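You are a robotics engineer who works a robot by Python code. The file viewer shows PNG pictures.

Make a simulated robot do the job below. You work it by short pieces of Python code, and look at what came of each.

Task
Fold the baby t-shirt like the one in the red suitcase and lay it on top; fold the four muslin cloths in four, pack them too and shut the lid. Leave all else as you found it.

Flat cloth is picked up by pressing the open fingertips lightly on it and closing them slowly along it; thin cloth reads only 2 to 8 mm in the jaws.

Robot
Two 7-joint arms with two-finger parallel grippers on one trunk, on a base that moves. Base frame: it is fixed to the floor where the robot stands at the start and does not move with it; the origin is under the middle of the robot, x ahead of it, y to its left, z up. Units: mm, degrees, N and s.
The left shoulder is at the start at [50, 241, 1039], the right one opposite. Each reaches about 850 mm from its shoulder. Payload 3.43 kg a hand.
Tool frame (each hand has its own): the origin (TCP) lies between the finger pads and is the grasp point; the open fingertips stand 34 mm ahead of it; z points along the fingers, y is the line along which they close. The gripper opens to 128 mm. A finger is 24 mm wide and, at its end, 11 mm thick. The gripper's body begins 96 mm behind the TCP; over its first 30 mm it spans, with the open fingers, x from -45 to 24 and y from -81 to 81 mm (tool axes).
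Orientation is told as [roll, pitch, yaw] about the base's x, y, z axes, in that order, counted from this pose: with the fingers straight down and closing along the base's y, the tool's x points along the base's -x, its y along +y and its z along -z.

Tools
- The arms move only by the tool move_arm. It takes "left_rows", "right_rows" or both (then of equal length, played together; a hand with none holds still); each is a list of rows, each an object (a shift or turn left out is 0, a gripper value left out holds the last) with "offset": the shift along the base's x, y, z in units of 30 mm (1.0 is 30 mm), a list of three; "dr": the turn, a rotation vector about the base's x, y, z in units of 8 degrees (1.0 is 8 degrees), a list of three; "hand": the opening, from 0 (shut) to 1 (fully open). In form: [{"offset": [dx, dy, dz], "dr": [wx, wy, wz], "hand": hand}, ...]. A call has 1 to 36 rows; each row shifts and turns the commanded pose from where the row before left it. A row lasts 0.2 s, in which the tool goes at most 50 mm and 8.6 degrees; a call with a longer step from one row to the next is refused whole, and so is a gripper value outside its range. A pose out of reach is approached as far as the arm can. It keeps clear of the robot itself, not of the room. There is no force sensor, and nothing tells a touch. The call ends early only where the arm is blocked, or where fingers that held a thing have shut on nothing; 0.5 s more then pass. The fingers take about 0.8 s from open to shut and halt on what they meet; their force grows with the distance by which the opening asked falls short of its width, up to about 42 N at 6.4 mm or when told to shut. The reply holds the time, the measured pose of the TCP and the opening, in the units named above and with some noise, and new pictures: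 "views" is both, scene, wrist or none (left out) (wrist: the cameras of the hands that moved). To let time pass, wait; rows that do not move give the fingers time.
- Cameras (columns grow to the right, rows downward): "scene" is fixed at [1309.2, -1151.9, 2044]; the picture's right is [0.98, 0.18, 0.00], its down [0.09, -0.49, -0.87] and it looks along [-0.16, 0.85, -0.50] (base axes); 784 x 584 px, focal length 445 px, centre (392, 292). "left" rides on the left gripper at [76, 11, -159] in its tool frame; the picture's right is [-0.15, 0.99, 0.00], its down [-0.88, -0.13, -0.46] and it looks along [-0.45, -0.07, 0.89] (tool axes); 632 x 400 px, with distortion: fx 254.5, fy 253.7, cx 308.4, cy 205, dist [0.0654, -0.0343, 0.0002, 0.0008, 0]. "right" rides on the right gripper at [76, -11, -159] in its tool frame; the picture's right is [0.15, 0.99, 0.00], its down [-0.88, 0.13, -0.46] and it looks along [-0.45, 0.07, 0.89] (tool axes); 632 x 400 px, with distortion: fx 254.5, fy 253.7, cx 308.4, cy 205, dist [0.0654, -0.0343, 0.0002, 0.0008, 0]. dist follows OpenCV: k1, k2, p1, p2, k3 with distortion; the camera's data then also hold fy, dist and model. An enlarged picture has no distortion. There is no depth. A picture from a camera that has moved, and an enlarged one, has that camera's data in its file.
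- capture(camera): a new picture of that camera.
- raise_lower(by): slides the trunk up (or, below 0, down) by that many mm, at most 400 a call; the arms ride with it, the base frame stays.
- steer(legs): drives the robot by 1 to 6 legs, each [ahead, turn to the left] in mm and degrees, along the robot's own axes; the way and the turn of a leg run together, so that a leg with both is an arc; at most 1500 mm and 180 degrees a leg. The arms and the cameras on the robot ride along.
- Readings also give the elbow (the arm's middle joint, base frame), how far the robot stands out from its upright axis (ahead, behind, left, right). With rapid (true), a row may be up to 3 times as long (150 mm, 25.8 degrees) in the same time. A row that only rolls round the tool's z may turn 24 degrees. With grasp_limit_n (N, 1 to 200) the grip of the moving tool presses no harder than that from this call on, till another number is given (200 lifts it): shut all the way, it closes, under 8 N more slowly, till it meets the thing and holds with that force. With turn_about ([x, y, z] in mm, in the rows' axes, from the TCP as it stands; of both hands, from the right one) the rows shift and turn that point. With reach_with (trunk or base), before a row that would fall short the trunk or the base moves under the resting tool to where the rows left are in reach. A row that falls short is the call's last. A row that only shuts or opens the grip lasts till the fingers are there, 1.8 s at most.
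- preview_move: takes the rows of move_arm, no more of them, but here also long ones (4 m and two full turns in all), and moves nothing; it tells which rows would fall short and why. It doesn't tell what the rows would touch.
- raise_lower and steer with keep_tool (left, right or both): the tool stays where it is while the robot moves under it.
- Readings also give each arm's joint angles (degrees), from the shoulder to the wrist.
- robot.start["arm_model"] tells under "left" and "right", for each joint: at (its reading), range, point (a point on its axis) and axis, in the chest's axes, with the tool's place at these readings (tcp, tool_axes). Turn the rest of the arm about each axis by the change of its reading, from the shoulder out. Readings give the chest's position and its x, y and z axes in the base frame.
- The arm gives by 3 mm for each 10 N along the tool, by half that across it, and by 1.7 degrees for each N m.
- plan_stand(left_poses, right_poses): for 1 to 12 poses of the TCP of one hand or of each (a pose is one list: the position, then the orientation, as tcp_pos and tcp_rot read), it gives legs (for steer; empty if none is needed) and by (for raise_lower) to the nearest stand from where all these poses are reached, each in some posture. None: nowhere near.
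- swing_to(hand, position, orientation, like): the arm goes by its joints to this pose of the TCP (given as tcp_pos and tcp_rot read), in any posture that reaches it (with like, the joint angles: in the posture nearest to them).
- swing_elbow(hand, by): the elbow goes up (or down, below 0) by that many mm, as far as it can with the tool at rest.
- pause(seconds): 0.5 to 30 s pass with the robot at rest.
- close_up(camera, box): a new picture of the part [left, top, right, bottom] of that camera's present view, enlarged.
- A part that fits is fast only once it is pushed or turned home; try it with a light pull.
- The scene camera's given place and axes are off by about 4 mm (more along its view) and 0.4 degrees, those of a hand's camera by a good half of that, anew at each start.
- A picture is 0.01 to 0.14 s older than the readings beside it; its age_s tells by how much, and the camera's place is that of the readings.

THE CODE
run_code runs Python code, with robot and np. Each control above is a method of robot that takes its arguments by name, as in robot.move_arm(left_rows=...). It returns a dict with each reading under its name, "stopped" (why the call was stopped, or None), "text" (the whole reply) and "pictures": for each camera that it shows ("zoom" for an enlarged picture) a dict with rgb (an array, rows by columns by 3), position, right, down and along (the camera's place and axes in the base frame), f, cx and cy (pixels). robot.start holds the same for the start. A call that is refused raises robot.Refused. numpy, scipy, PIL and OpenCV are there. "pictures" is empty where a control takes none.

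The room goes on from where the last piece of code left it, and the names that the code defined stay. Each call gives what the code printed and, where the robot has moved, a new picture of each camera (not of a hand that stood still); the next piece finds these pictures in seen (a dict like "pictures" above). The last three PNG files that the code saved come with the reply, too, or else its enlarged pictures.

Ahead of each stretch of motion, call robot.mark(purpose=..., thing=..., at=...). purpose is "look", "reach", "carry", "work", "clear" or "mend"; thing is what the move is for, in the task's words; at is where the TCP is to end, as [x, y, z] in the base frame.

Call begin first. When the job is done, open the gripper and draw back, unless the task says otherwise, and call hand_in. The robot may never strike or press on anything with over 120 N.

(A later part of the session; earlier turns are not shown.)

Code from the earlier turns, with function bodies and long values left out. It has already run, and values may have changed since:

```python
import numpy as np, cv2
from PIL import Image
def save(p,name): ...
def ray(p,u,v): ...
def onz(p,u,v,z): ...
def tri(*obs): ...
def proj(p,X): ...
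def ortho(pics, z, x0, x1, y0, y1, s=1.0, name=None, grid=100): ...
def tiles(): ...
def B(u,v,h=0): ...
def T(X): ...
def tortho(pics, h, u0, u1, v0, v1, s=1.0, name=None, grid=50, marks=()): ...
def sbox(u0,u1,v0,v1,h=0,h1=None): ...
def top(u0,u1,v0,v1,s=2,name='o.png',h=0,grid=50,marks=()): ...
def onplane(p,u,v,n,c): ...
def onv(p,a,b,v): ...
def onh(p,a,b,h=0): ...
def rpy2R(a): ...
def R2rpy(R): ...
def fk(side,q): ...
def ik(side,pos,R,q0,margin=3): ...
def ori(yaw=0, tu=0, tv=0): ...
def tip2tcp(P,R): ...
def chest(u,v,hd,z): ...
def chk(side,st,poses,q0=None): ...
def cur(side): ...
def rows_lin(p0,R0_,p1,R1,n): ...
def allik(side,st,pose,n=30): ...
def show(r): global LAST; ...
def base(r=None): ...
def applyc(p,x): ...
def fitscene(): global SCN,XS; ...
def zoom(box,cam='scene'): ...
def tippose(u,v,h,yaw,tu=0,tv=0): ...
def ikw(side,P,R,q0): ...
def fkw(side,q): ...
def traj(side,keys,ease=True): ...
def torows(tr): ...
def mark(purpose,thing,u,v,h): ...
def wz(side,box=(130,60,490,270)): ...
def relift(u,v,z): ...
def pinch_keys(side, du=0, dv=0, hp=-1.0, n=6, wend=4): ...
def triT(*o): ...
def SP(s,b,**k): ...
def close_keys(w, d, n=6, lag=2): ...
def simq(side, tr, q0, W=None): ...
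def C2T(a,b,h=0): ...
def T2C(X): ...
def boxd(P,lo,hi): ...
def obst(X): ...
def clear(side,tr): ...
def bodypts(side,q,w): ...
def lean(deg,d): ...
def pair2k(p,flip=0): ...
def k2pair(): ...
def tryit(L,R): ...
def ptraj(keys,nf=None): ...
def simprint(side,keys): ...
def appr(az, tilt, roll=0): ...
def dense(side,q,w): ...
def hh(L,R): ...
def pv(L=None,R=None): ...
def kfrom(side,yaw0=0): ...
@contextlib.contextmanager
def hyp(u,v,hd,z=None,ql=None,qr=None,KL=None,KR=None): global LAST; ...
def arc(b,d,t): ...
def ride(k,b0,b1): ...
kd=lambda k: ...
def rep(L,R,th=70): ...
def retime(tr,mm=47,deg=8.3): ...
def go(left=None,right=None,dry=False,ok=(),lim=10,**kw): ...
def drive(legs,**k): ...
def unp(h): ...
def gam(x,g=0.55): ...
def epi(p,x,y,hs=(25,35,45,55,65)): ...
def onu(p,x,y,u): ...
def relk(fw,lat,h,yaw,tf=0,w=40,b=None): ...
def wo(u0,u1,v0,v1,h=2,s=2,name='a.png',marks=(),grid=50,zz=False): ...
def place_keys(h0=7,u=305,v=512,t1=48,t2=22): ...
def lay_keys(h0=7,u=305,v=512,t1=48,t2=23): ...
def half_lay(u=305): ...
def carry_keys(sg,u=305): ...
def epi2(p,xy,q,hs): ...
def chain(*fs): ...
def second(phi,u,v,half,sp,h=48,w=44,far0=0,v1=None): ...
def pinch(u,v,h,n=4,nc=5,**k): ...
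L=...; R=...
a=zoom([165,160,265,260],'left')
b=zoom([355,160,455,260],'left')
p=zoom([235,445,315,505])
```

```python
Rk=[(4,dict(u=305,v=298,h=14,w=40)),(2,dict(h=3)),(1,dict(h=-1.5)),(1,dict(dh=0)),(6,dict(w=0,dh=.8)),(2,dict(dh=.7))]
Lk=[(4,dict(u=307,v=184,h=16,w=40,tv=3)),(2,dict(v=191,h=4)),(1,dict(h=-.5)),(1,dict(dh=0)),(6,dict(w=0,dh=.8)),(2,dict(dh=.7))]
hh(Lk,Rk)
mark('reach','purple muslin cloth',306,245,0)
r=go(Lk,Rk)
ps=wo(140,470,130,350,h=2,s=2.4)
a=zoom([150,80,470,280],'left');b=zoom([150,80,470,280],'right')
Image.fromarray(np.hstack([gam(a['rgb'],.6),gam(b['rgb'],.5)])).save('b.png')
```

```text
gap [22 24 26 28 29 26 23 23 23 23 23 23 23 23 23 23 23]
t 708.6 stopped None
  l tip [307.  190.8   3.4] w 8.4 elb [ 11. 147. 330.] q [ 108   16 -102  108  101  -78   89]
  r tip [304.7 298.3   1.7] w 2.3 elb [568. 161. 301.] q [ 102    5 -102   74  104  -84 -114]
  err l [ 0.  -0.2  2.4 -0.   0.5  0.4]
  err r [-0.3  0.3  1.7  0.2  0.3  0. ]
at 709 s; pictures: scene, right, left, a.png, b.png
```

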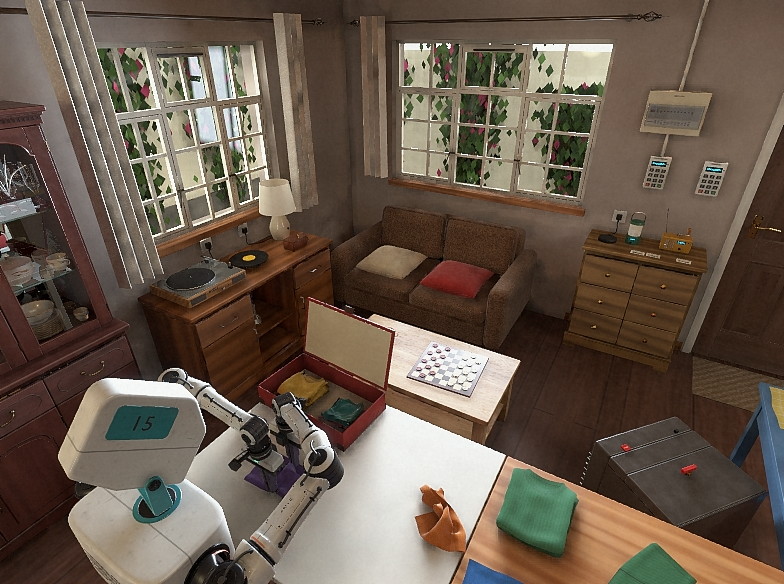

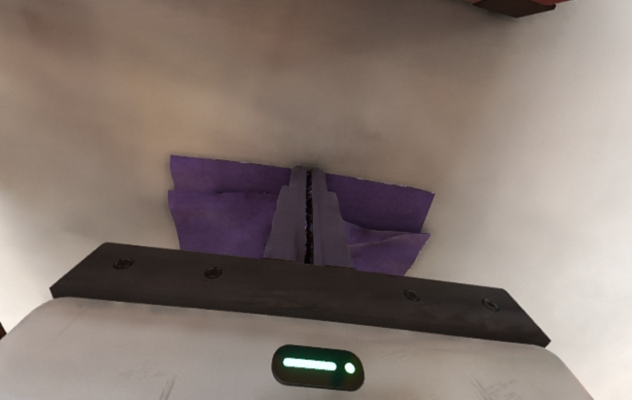

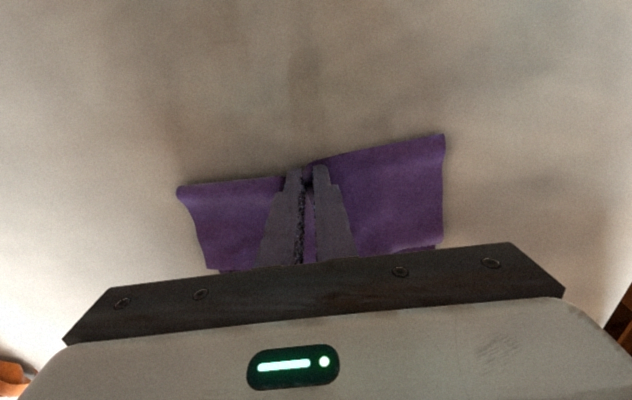

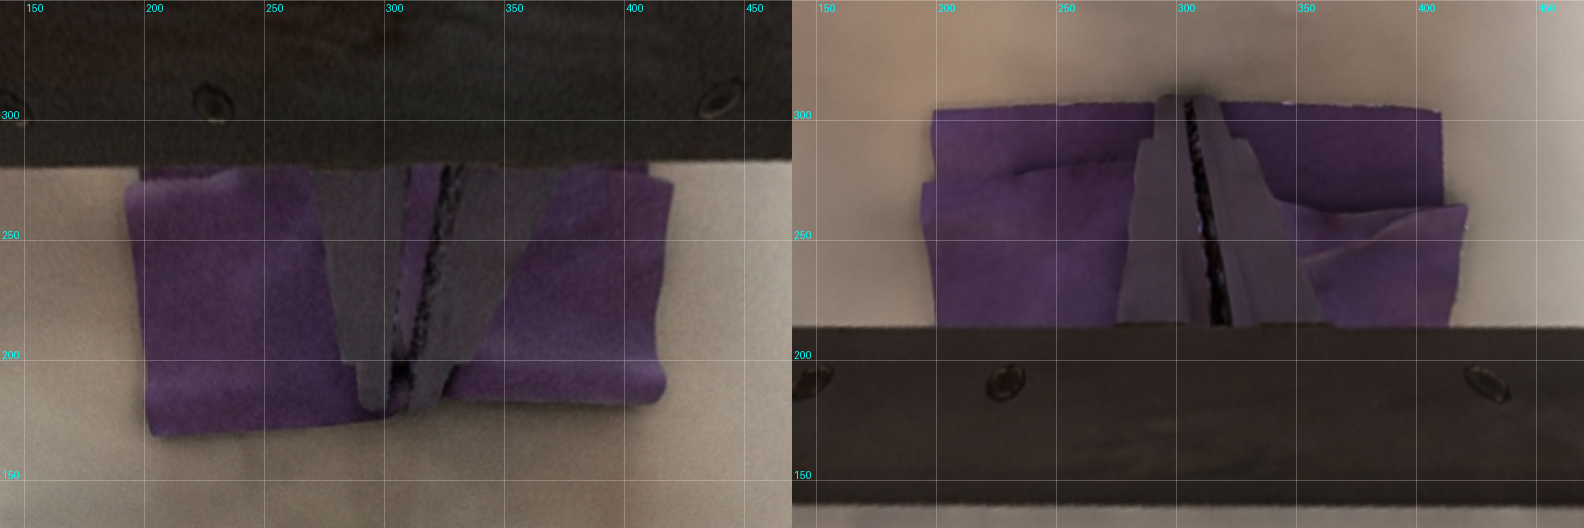

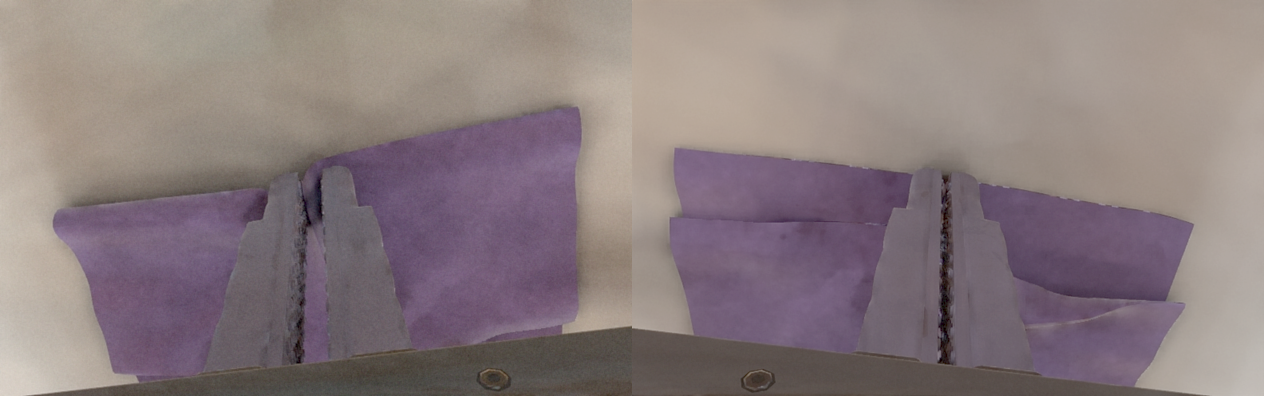

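```python
L,R=chain(lambda:([(2,dict(h=6))],[(2,dict(h=5))]),lambda:ptraj(carry_keys(-1,314)+lay_keys(34,u=315,v=511)))
rep(L,R);pv(L,R)
LL,RR=L,R
mark('carry','purple muslin cloth',313,511,48)
r=go(LL[:22],RR[:22])
a=zoom([200,70,440,260],'left');b=zoom([220,90,460,280],'right')
Image.fromarray(np.hstack([gam(a['rgb'],.6),gam(b['rgb'],.6)])).save('b.png')
p=zoom([295,360,395,440]);Image.fromarray(gam(p['rgb'],.8)).save('c.png')
```

```text
left {'wall': (26, 'finger', 38), 'handle': (48, 'finger', 37)} err 0 minq2 -4 [103.   6. -91.  47.  87. -80. -52.] [ 66. 158. 312.] [260. 498. 115.  -4.   3.  23.  16.]
right {'wall': (26, 'finger', 38)} err 0 minq2 -8 [ 110.    2. -107.   46.  100.  -75.  -44.] [551. 149. 341.] [366. 492. 115. 176.  -0.  23.  16.]
gap [23 23 23 23 24 24 24 24 24 24 24 24 24 24 24 23 23 23 23 23 23 23 23 23
 23 22 23 23 23 23 23 23 23 23 23 23 23 23 23 23 23 23 23 23]
idx [ 1  2  4  5  6  7  8 10 11 12 13 14 16 17 18 19 20 22 23 24 25 26 27 29
 30 31 32 33 35 36 37 38 39 41 42 43]
every row is in reach
left {'wall': (26, 'finger', 38), 'handle': (48, 'finger', 37)} ikerr 0.0 q [103.   6. -91.  47.  87. -80. -52.]
right {'wall': (26, 'finger', 38)} ikerr 0.0 q [ 110.    2. -107.   46.  100.  -75.  -44.]
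t 713.7 stopped None
  l tip [263.8 588.1 203.5] w 3.2 elb [ 92. 154. 330.] q [107   1 -93  36  79 -65 -55]
  r tip [371.6 582.8 204.8] w 2.3 elb [525. 143. 353.] q [ 113   -3 -111   34   92  -62  -46]
  err l [-0.8 -1.2 -1.5  0.3 -0.2 -0.4]
  err r [ 0.1  0.1 -0.2 -0.2 -0.  -0. ]
at 716 s; pictures: scene, right, left, b.png, c.png
```

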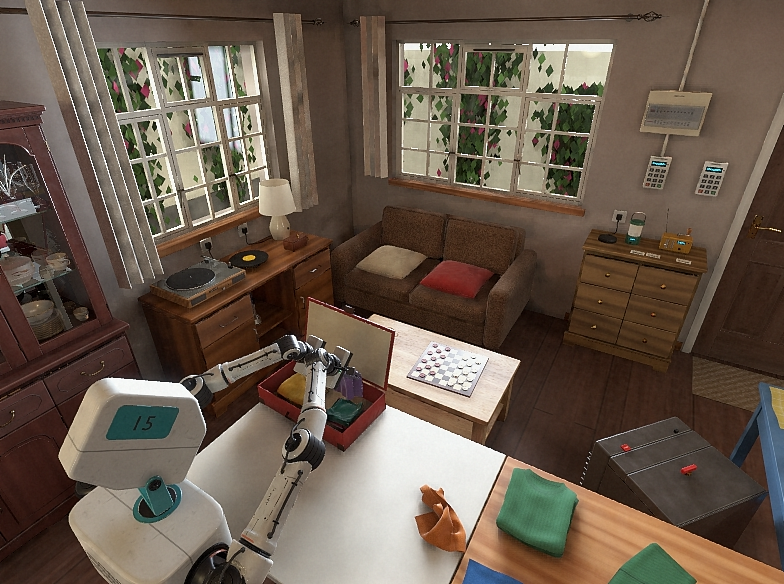

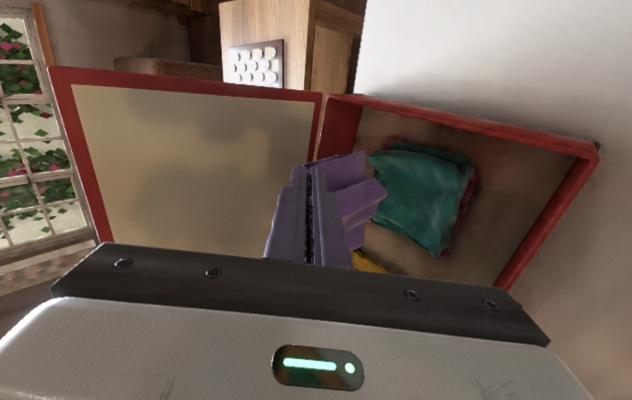

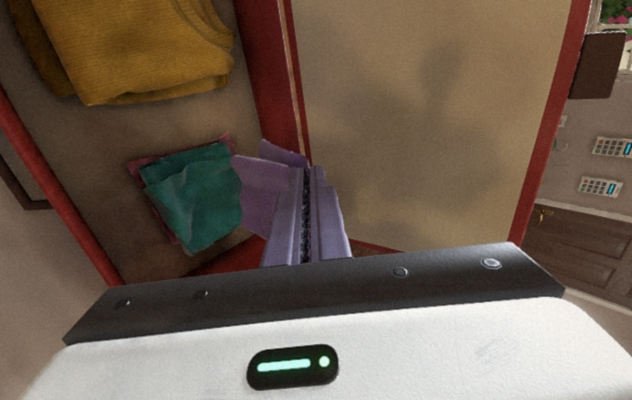

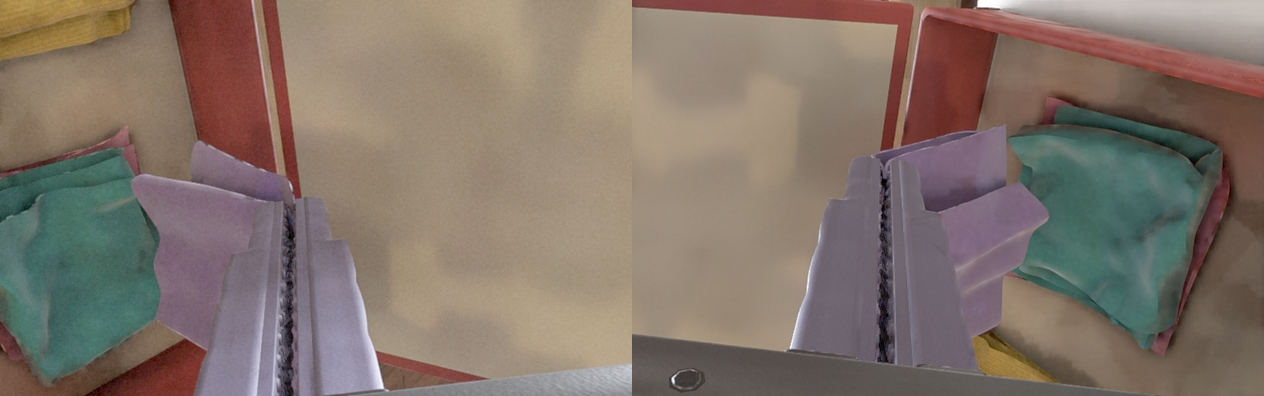

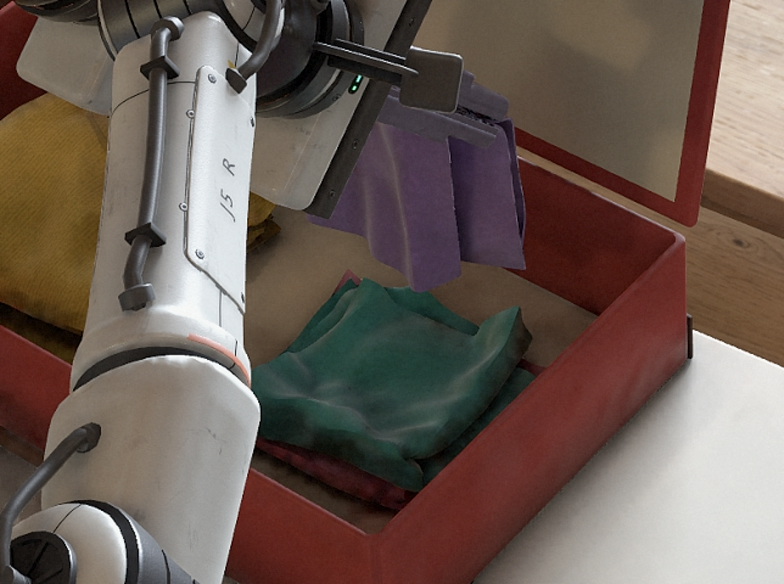

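```python
r=go(LL[21:],RR[21:])
ps=wo(160,440,440,700,h=42,s=2.6)
a=zoom([250,60,500,260],'left');b=zoom([130,60,380,260],'right')
Image.fromarray(np.hstack([gam(a['rgb'],.6),gam(b['rgb'],.6)])).save('b.png')
p=zoom([310,385,390,445]);Image.fromarray(gam(p['rgb'],.7)).save('c.png')
```

```text
left clearance {'wall': (26, 'finger', 17)} end q [104.   6. -92.  47.  87. -80. -52.] elb [ 65. 159. 313.] ikerr 0
right clearance {'wall': (26, 'finger', 17)} end q [ 110.    2. -108.   46.  101.  -75.  -43.] elb [551. 149. 343.] ikerr 0
t 720.7 stopped None
  l tip [259.2 497.2 114.4] w 16.2 elb [ 62. 159. 310.] q [103   7 -90  48  86 -80 -52]
  r tip [367.1 492.4 115.1] w 16.2 elb [552. 150. 341.] q [ 110    2 -108   46  100  -75  -43]
  err l [-0.4 -1.1 -0.6 -0.1  0.4 -0.1]
  err r [ 0.7  0.7  0.1 -0.1 -0.1  0. ]
at 721 s; pictures: scene, right, left, a.png, b.png, c.png
```

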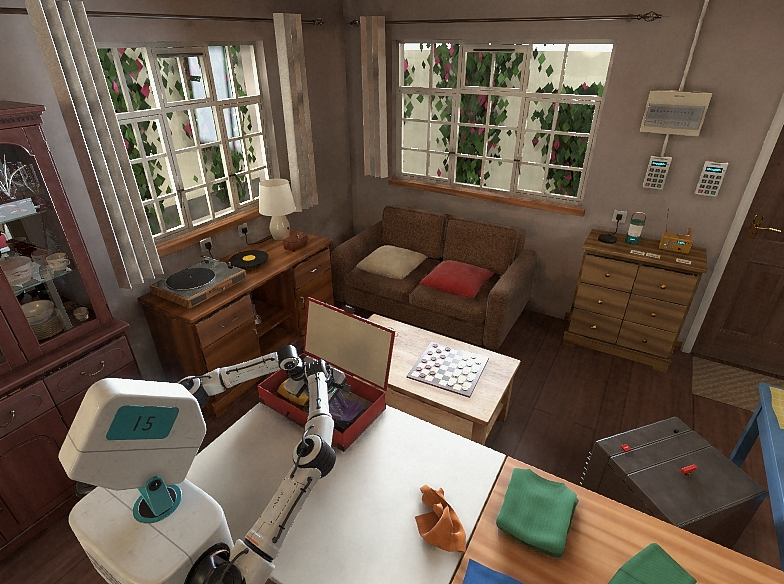

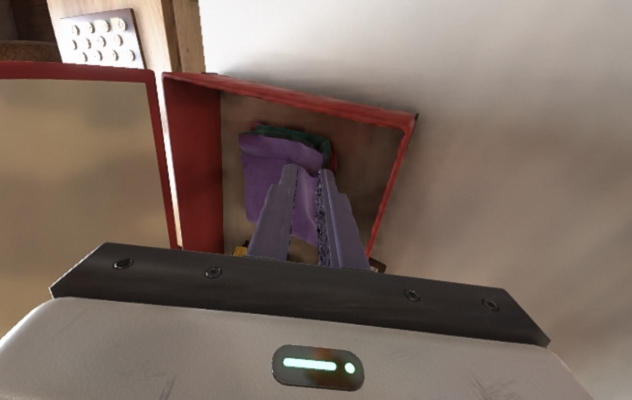

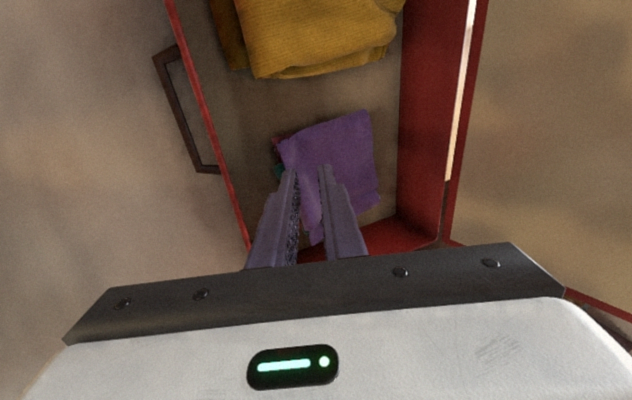

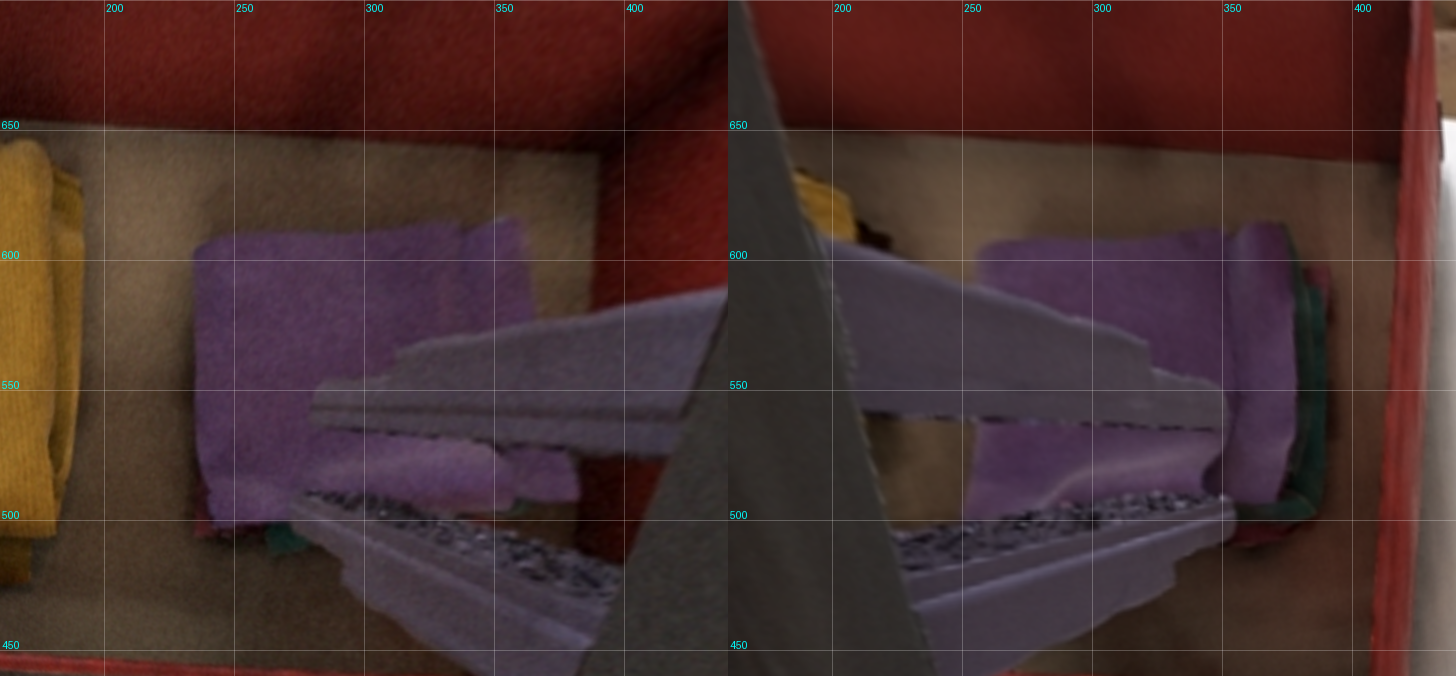

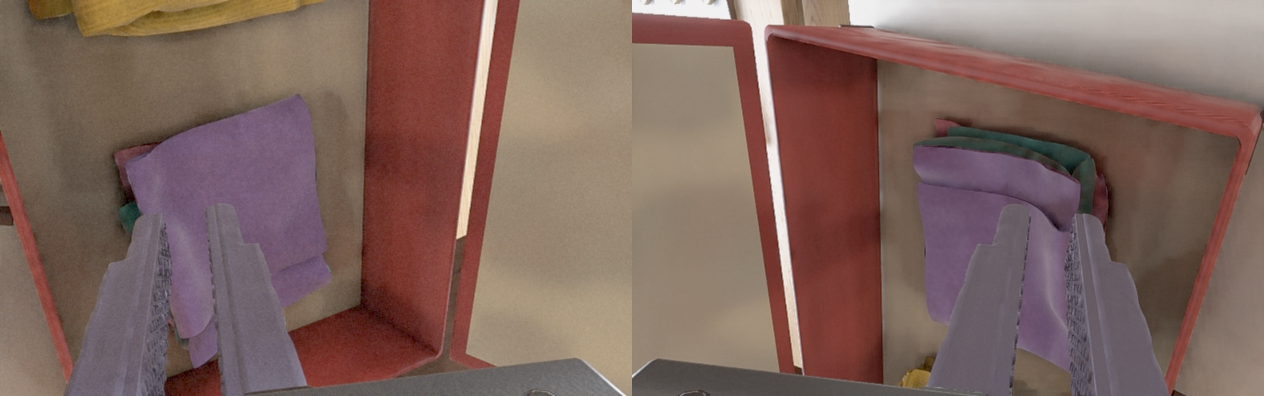

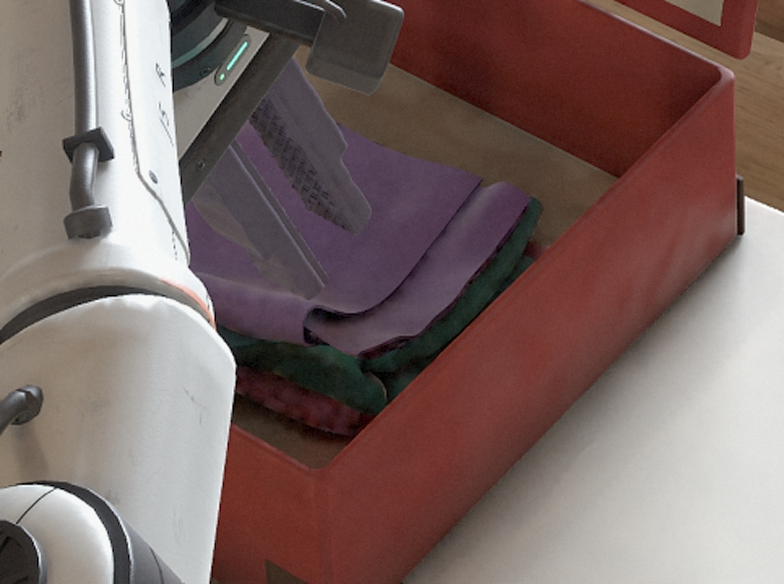

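```python
Rk=[(3,dict(u=405,v=445,h=135,tv=16)),(10,dict(u=735,v=328,h=72,yaw=192,tu=0,tv=0,w=4)),(3,dict(u=770,v=330,h=32,yaw=196))]
Lk=[(3,dict(u=258,v=445,h=135,tv=18)),(8,dict(u=265,v=255,h=75,yaw=25,tu=4,tv=0,w=38))]
L=traj('left',Lk);R=traj('right',Rk);rep(L,R)
mark('reach','orange muslin cloth',770,330,32)
r=go(L,R)
pr=robot.capture(camera='right')['pictures']['right'];tortho(pr,2,680,940,230,490,3,'a.png')
p=zoom([310,385,390,445]);Image.fromarray(gam(p['rgb'],.7)).save('c.png')
```

```text
left {'wall': (37, 'finger', 2)} err 0 minq2 6 [102.  24. -87.  94. 103. -93.   7.] [-29. 142. 303.] [265. 255.  75.  25.   4.   0.  38.]
right {'wall': (38, 'finger', 1)} err 0 minq2 2 [ 111.   57. -112.   70.  102.  -90.  -95.] [809.  32. 300.] [770. 330.  32. 196.   0.   0.   4.]
gap [ 23  31  46  63  84 113 149 188 229 269 307 341 369 389 404 416 422]
left clearance {'wall': (37, 'finger', 2)} end q [102.  24. -87.  94. 103. -93.   7.] elb [-29. 142. 303.] ikerr 0
right clearance {'wall': (38, 'finger', 1)} end q [ 111.   57. -112.   70.  102.  -90.  -95.] elb [809.  32. 300.] ikerr 0
t 724.2 stopped None
  l tip [264.3 254.2  74.3] w 38.0 elb [-30. 139. 312.] q [104  24 -90  94 105 -91   6]
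  r tip [769.9 330.3  31. ] w 4.6 elb [808.  33. 300.] q [ 111   56 -112   70  102  -90  -95]
  err l [-0.7 -0.8 -0.7 -0.2  0.  -0.1]
  err r [-0.1  0.3 -1.  -0.2 -0.  -0.2]
at 724 s; pictures: scene, right, left, a.png, c.png
```

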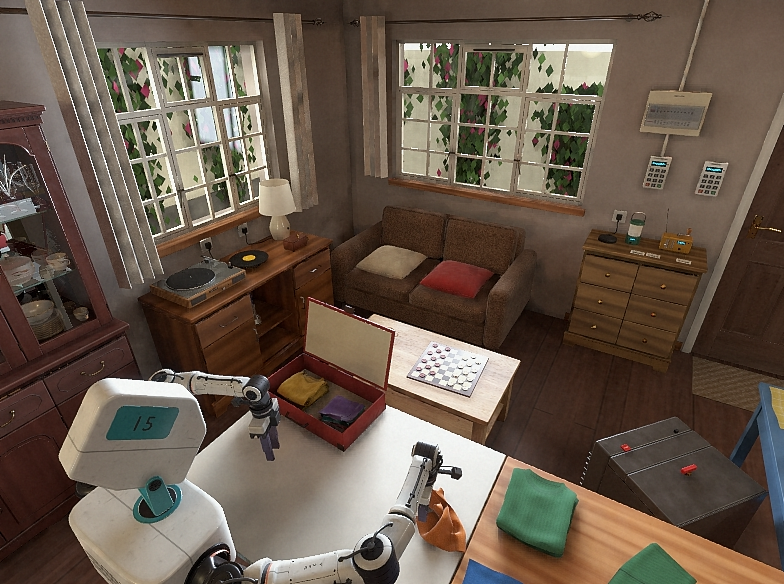

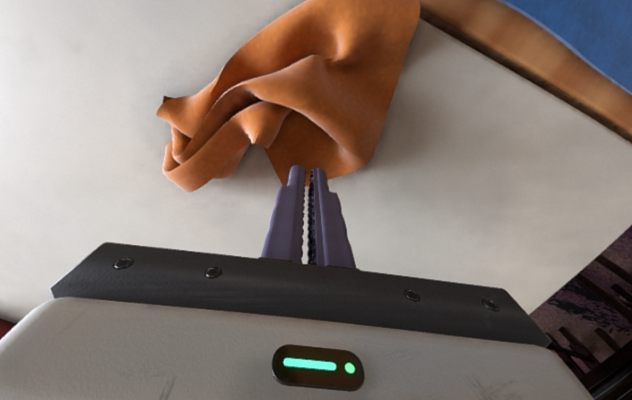

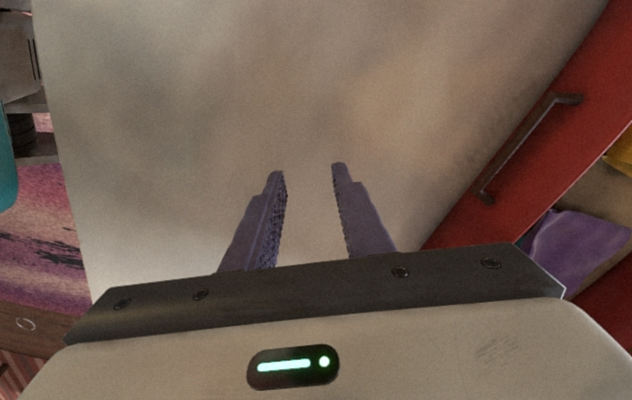

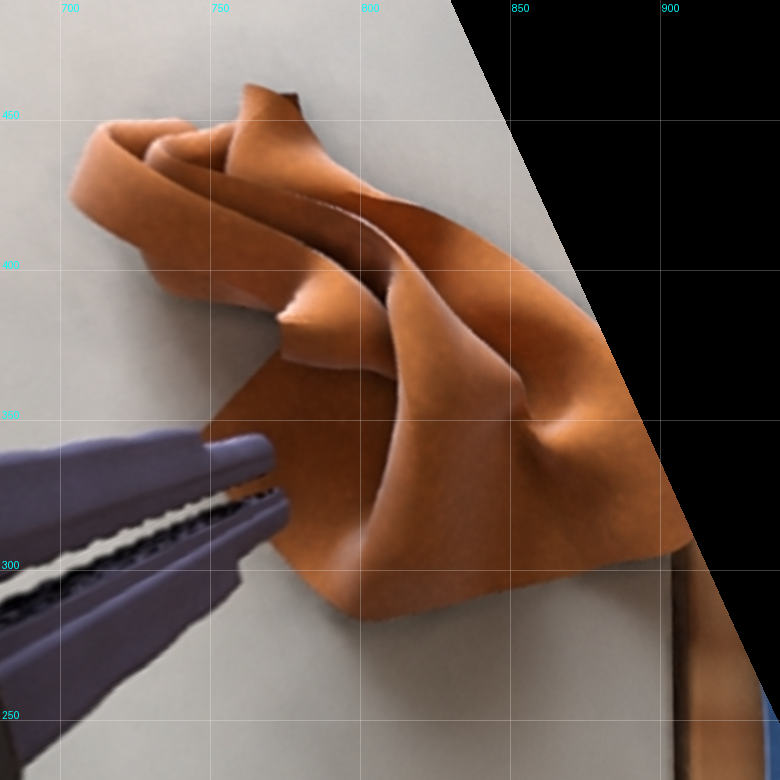

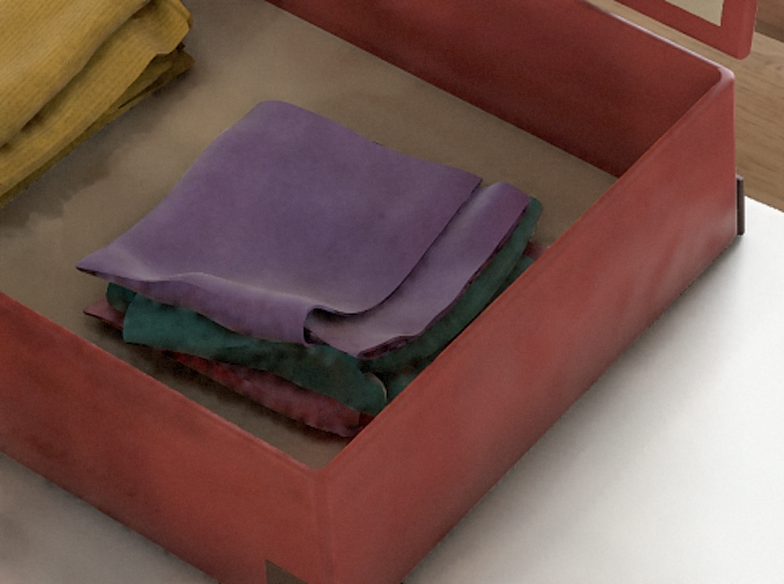

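```python
b=zoom([230,100,400,220],'right');Image.fromarray(gam(b['rgb'],.6)).resize((1264,792),Image.BICUBIC).save('b.png')
p=top(680,940,230,490,s=3,name='c.png',h=2)
```

```text
at 724 s; pictures: b.png, c.png
```

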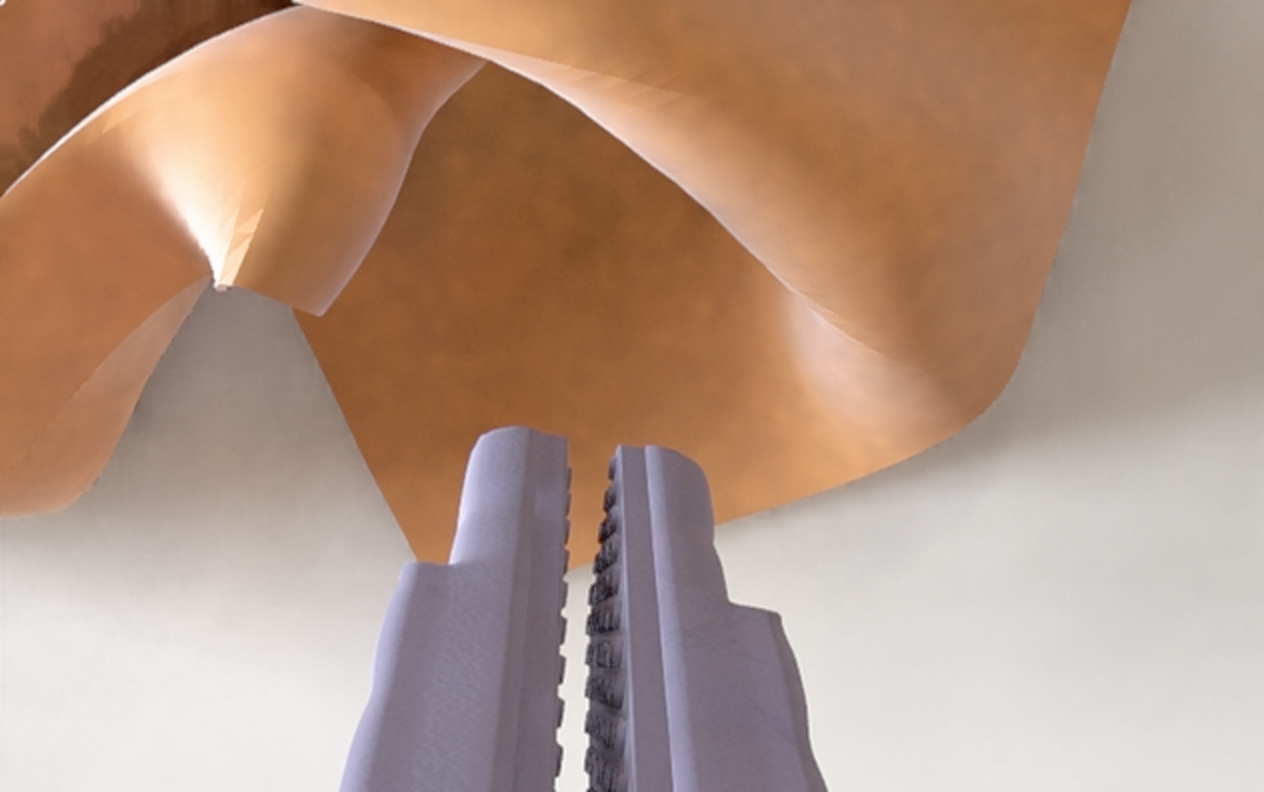

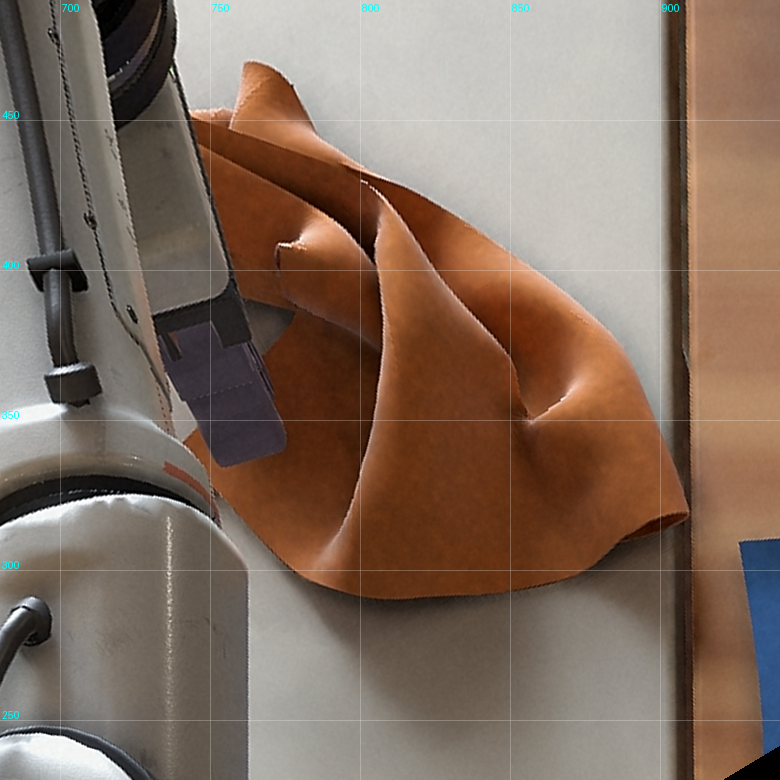

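```python
mark('carry','orange muslin cloth',415,255,0)
Rk=[(3,dict(u=762,v=341,h=6,yaw=186)),(2,dict(h=-0.3)),(1,dict(dh=0)),(3,dict(u=722,v=332)),(10,dict(u=440,v=262)),(2,dict(u=415,v=256)),(2,dict(h=22,u=414)),(3,dict(u=460,v=262,h=85,w=14)),(5,dict(u=585,v=290,h=85,yaw=185,w=38))]
Lk=[(19,dict(dh=0)),(3,dict(u=272)),(9,dict(u=395,v=250,h=52,yaw=30,tu=3))]
L=traj('left',Lk);R=traj('right',Rk);rep(L,R)
r=go(L,R)
ps=wo(330,760,80,480,h=2,s=1.9)
p=zoom([290,440,420,560]);Image.fromarray(gam(p['rgb'],.7)).save('c.png')
```

```text
left {} err 0 minq2 1 [103.   1. -92.  77. 104. -89.  16.] [ 94. 159. 309.] [395. 250.  52.  30.   3.   0.  38.]
right {} err 0 minq2 26 [ 117.   47. -107.   93.  108.  -92.  -52.] [775.  58. 336.] [585. 290.  85. 185.   0.   0.  38.]
gap [422 422 419 417 418 418 418 411 395 377 357 330 300 267 233 199 166 136
 110  91  73  62  57  49  44  46  50  56  68  84  97 104]
t 731.0 stopped None
  l tip [394.1 249.   50.7] w 38.0 elb [ 93. 159. 309.] q [103   1 -92  77 104 -88  16]
  r tip [585.3 290.1  85. ] w 38.6 elb [776.  58. 336.] q [ 117   47 -107   92  108  -92  -52]
  err l [-0.9 -1.  -1.3 -0.   0.1 -0.1]
  err r [ 0.3  0.1  0.   0.  -0.3 -0.2]
at 731 s; pictures: scene, right, left, a.png, c.png
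```

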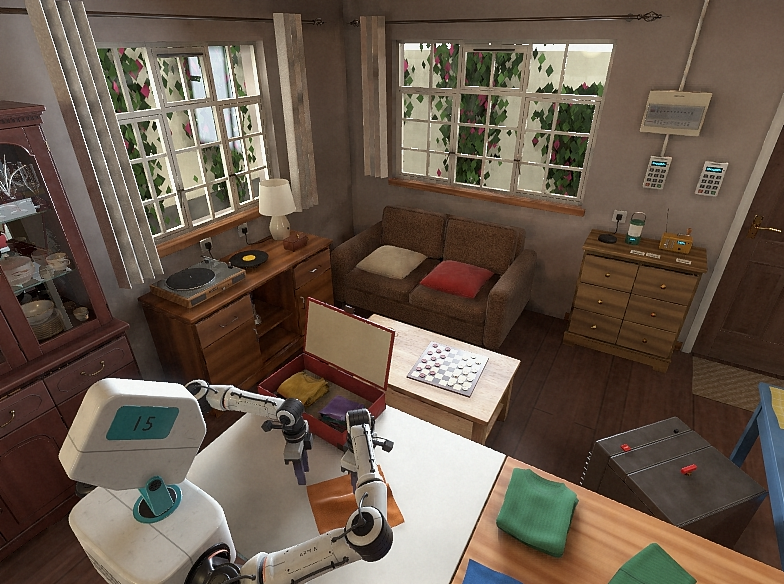

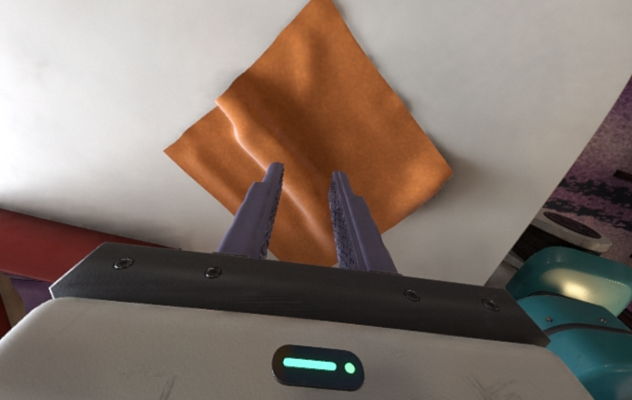

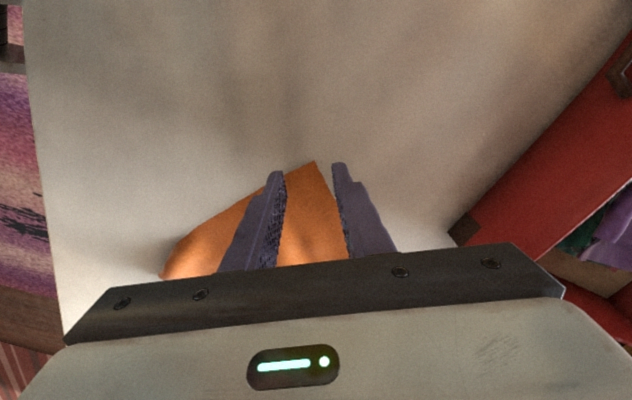

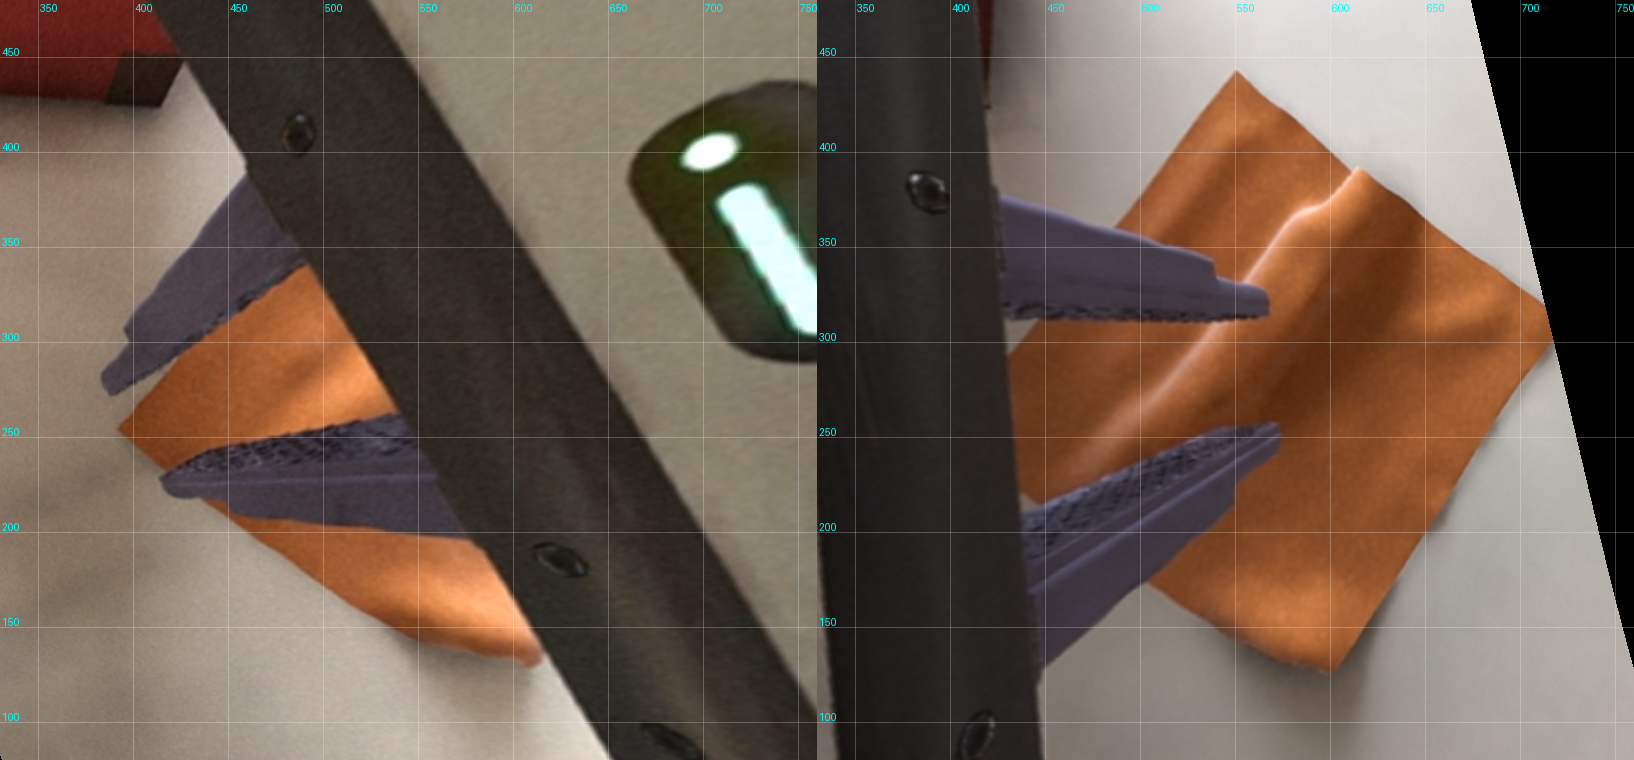

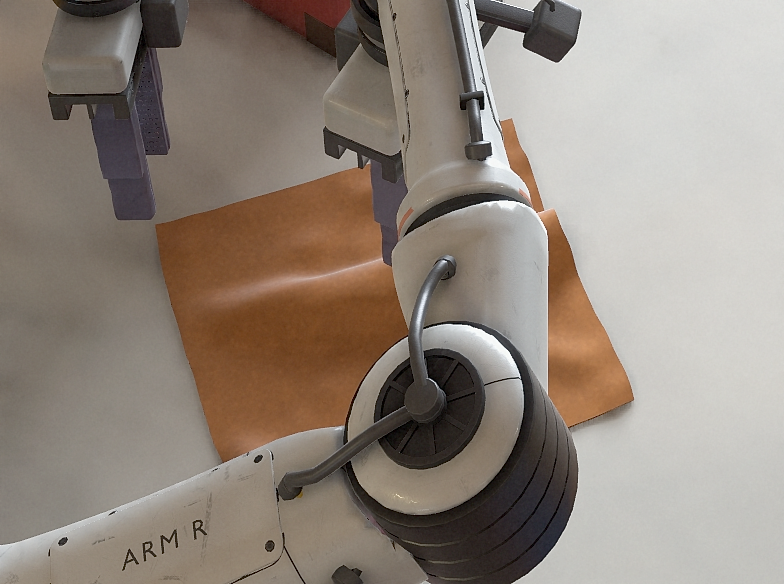

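```python
pl,pr=ps
cL=onh(pl,314.5,160.5,1);cR=onh(pr,163.5,151,1);print(cL,cR)
e=(cR-cL)[:2];print(np.linalg.norm(e));e/=np.linalg.norm(e);n=np.array([e[1],-e[0]]);ang=np.degrees(np.arctan2(e[1],e[0]))
a=cL[:2]+17*e+22*n;b=cR[:2]-17*e+22*n;print(a,b,ang)
Lk=pinch(*a,-2,n=7,nc=6,yaw=ang-1,tu=0,tv=0,w=37);Rk=pinch(*b,-2,n=7,nc=6,yaw=ang+181,w=37)
rep(traj('left',Lk),traj('right',Rk))
mark('reach','orange muslin cloth',*((a+b)/2),-2)
r=go(Lk,Rk)
a=zoom([200,90,420,240],'left');b=zoom([200,90,420,240],'right')
Image.fromarray(np.hstack([gam(a['rgb'],.6),gam(b['rgb'],.6)])).save('b.png')
```

```text
[391.9 254.6   1. ] [550.4 443.    1. ]
246.23698380986602
[419.7 253.4] [556.3 415.8] 49.931362062180895
left {} err 0 minq2 -7 [100.  -7. -97.  69. 102. -86.  34.] [135. 158. 288.] [420. 253.  -0.  49.   0.   0.   0.]
right {} err 0 minq2 25 [ 100.   25. -105.   54.  104.  -86. -114.] [676. 141. 284.] [556. 416.  -0. 231.   0.   0.   0.]
gap [104 101  99 100 106 113 108 106 107 107 107 107 107 107 107 107 107 107
 107]
t 736.6 stopped None
  l tip [419.8 252.    1.6] w 2.3 elb [134. 159. 286.] q [ 99  -6 -96  70 101 -86  34]
  r tip [556.1 416.2   1.7] w 2.3 elb [674. 141. 284.] q [ 100   25 -105   54  103  -87 -114]
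  err l [ 0.1 -1.4  2.1 -0.   0.3  0. ]
  err r [-0.2  0.4  2.2  0.1  0.2 -0.1]
at 737 s; pictures: scene, right, left, b.png
```

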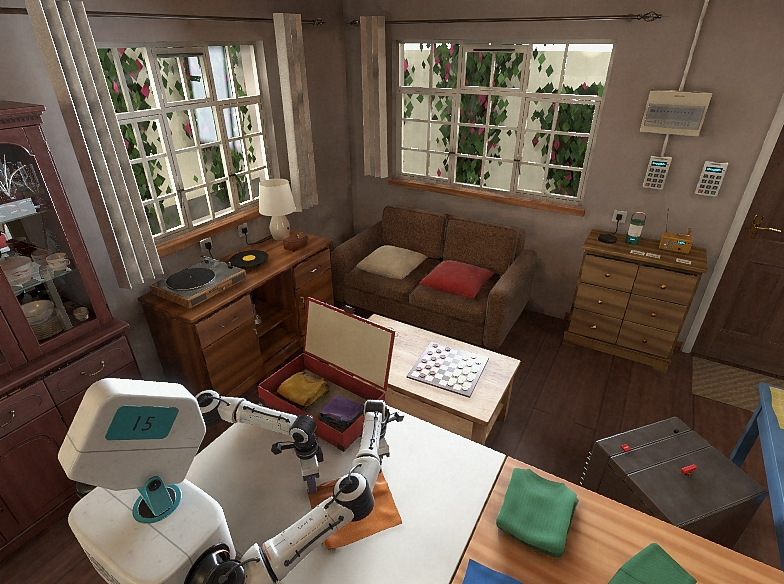

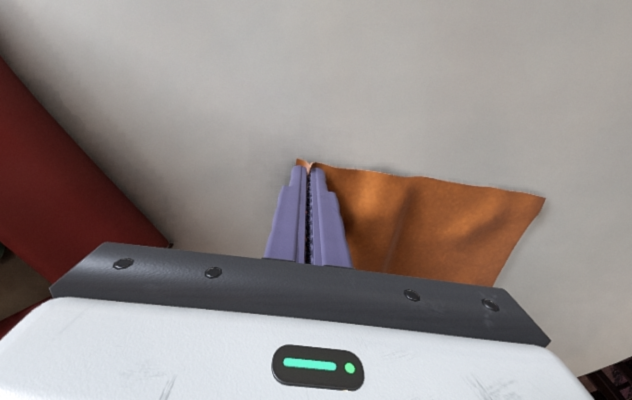

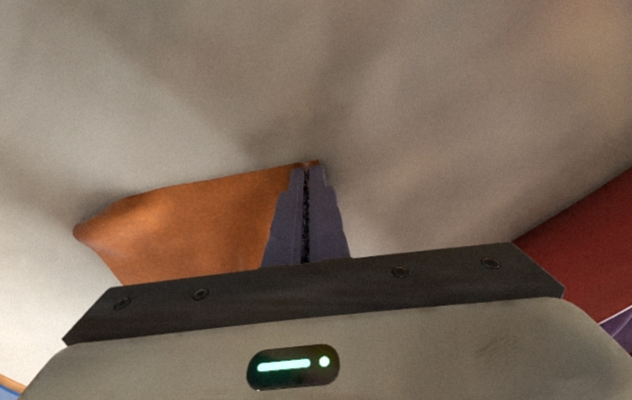

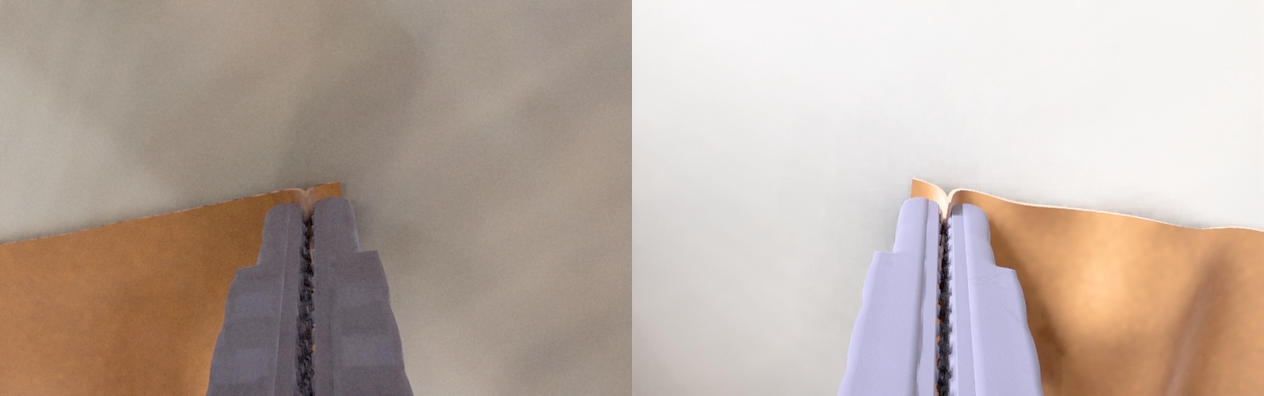

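```python
print(k2pair())
L,R=chain(lambda:([(2,dict(h=4))],[(2,dict(h=4))]),
          lambda:ptraj([(5,dict(u=470,v=310,h=105,phi=220,half=105,tilt=2)),(10,dict(u=310,v=160,h=254,phi=180,half=105,splay=3,tilt=5))]))
rep(L,R)
mark('work','orange muslin cloth',310,160,254)
r=go(L,R)
p=zoom([200,390,330,530]);Image.fromarray(gam(p['rgb'],.7)).save('c.png')
```

```text
[488.  334.6  -0.5 229.9 106.1   0.    0.    0. ]
left {} err 0 minq2 -7 [ 120.   32.  -71.  102.  121. -112.   -9.] [-71.  90. 382.] [205. 160. 254.   0.   3.   5.   0.]
right {} err 0 minq2 25 [138.  31. -94. 101. 131. -98. -17.] [703.  40. 445.] [415. 160. 254. 180.  -3.   5.   0.]
gap [106 106 106 108 112 116 120 120 120 121 123 124 126 128 130 132 133 134]
t 740.5 stopped None
  l tip [203.7 158.8 253.5] w 2.3 elb [-79.  66. 409.] q [ 128   34  -81  103  126 -106  -13]
  r tip [415.1 160.3 254. ] w 2.3 elb [703.  34. 451.] q [140  31 -96 101 132 -97 -18]
  err l [-1.3 -1.2 -0.5 -0.1 -0.2 -0.2]
  err r [ 0.1  0.3 -0.   0.2  0.1 -0. ]
at 741 s; pictures: scene, right, left, c.png
```

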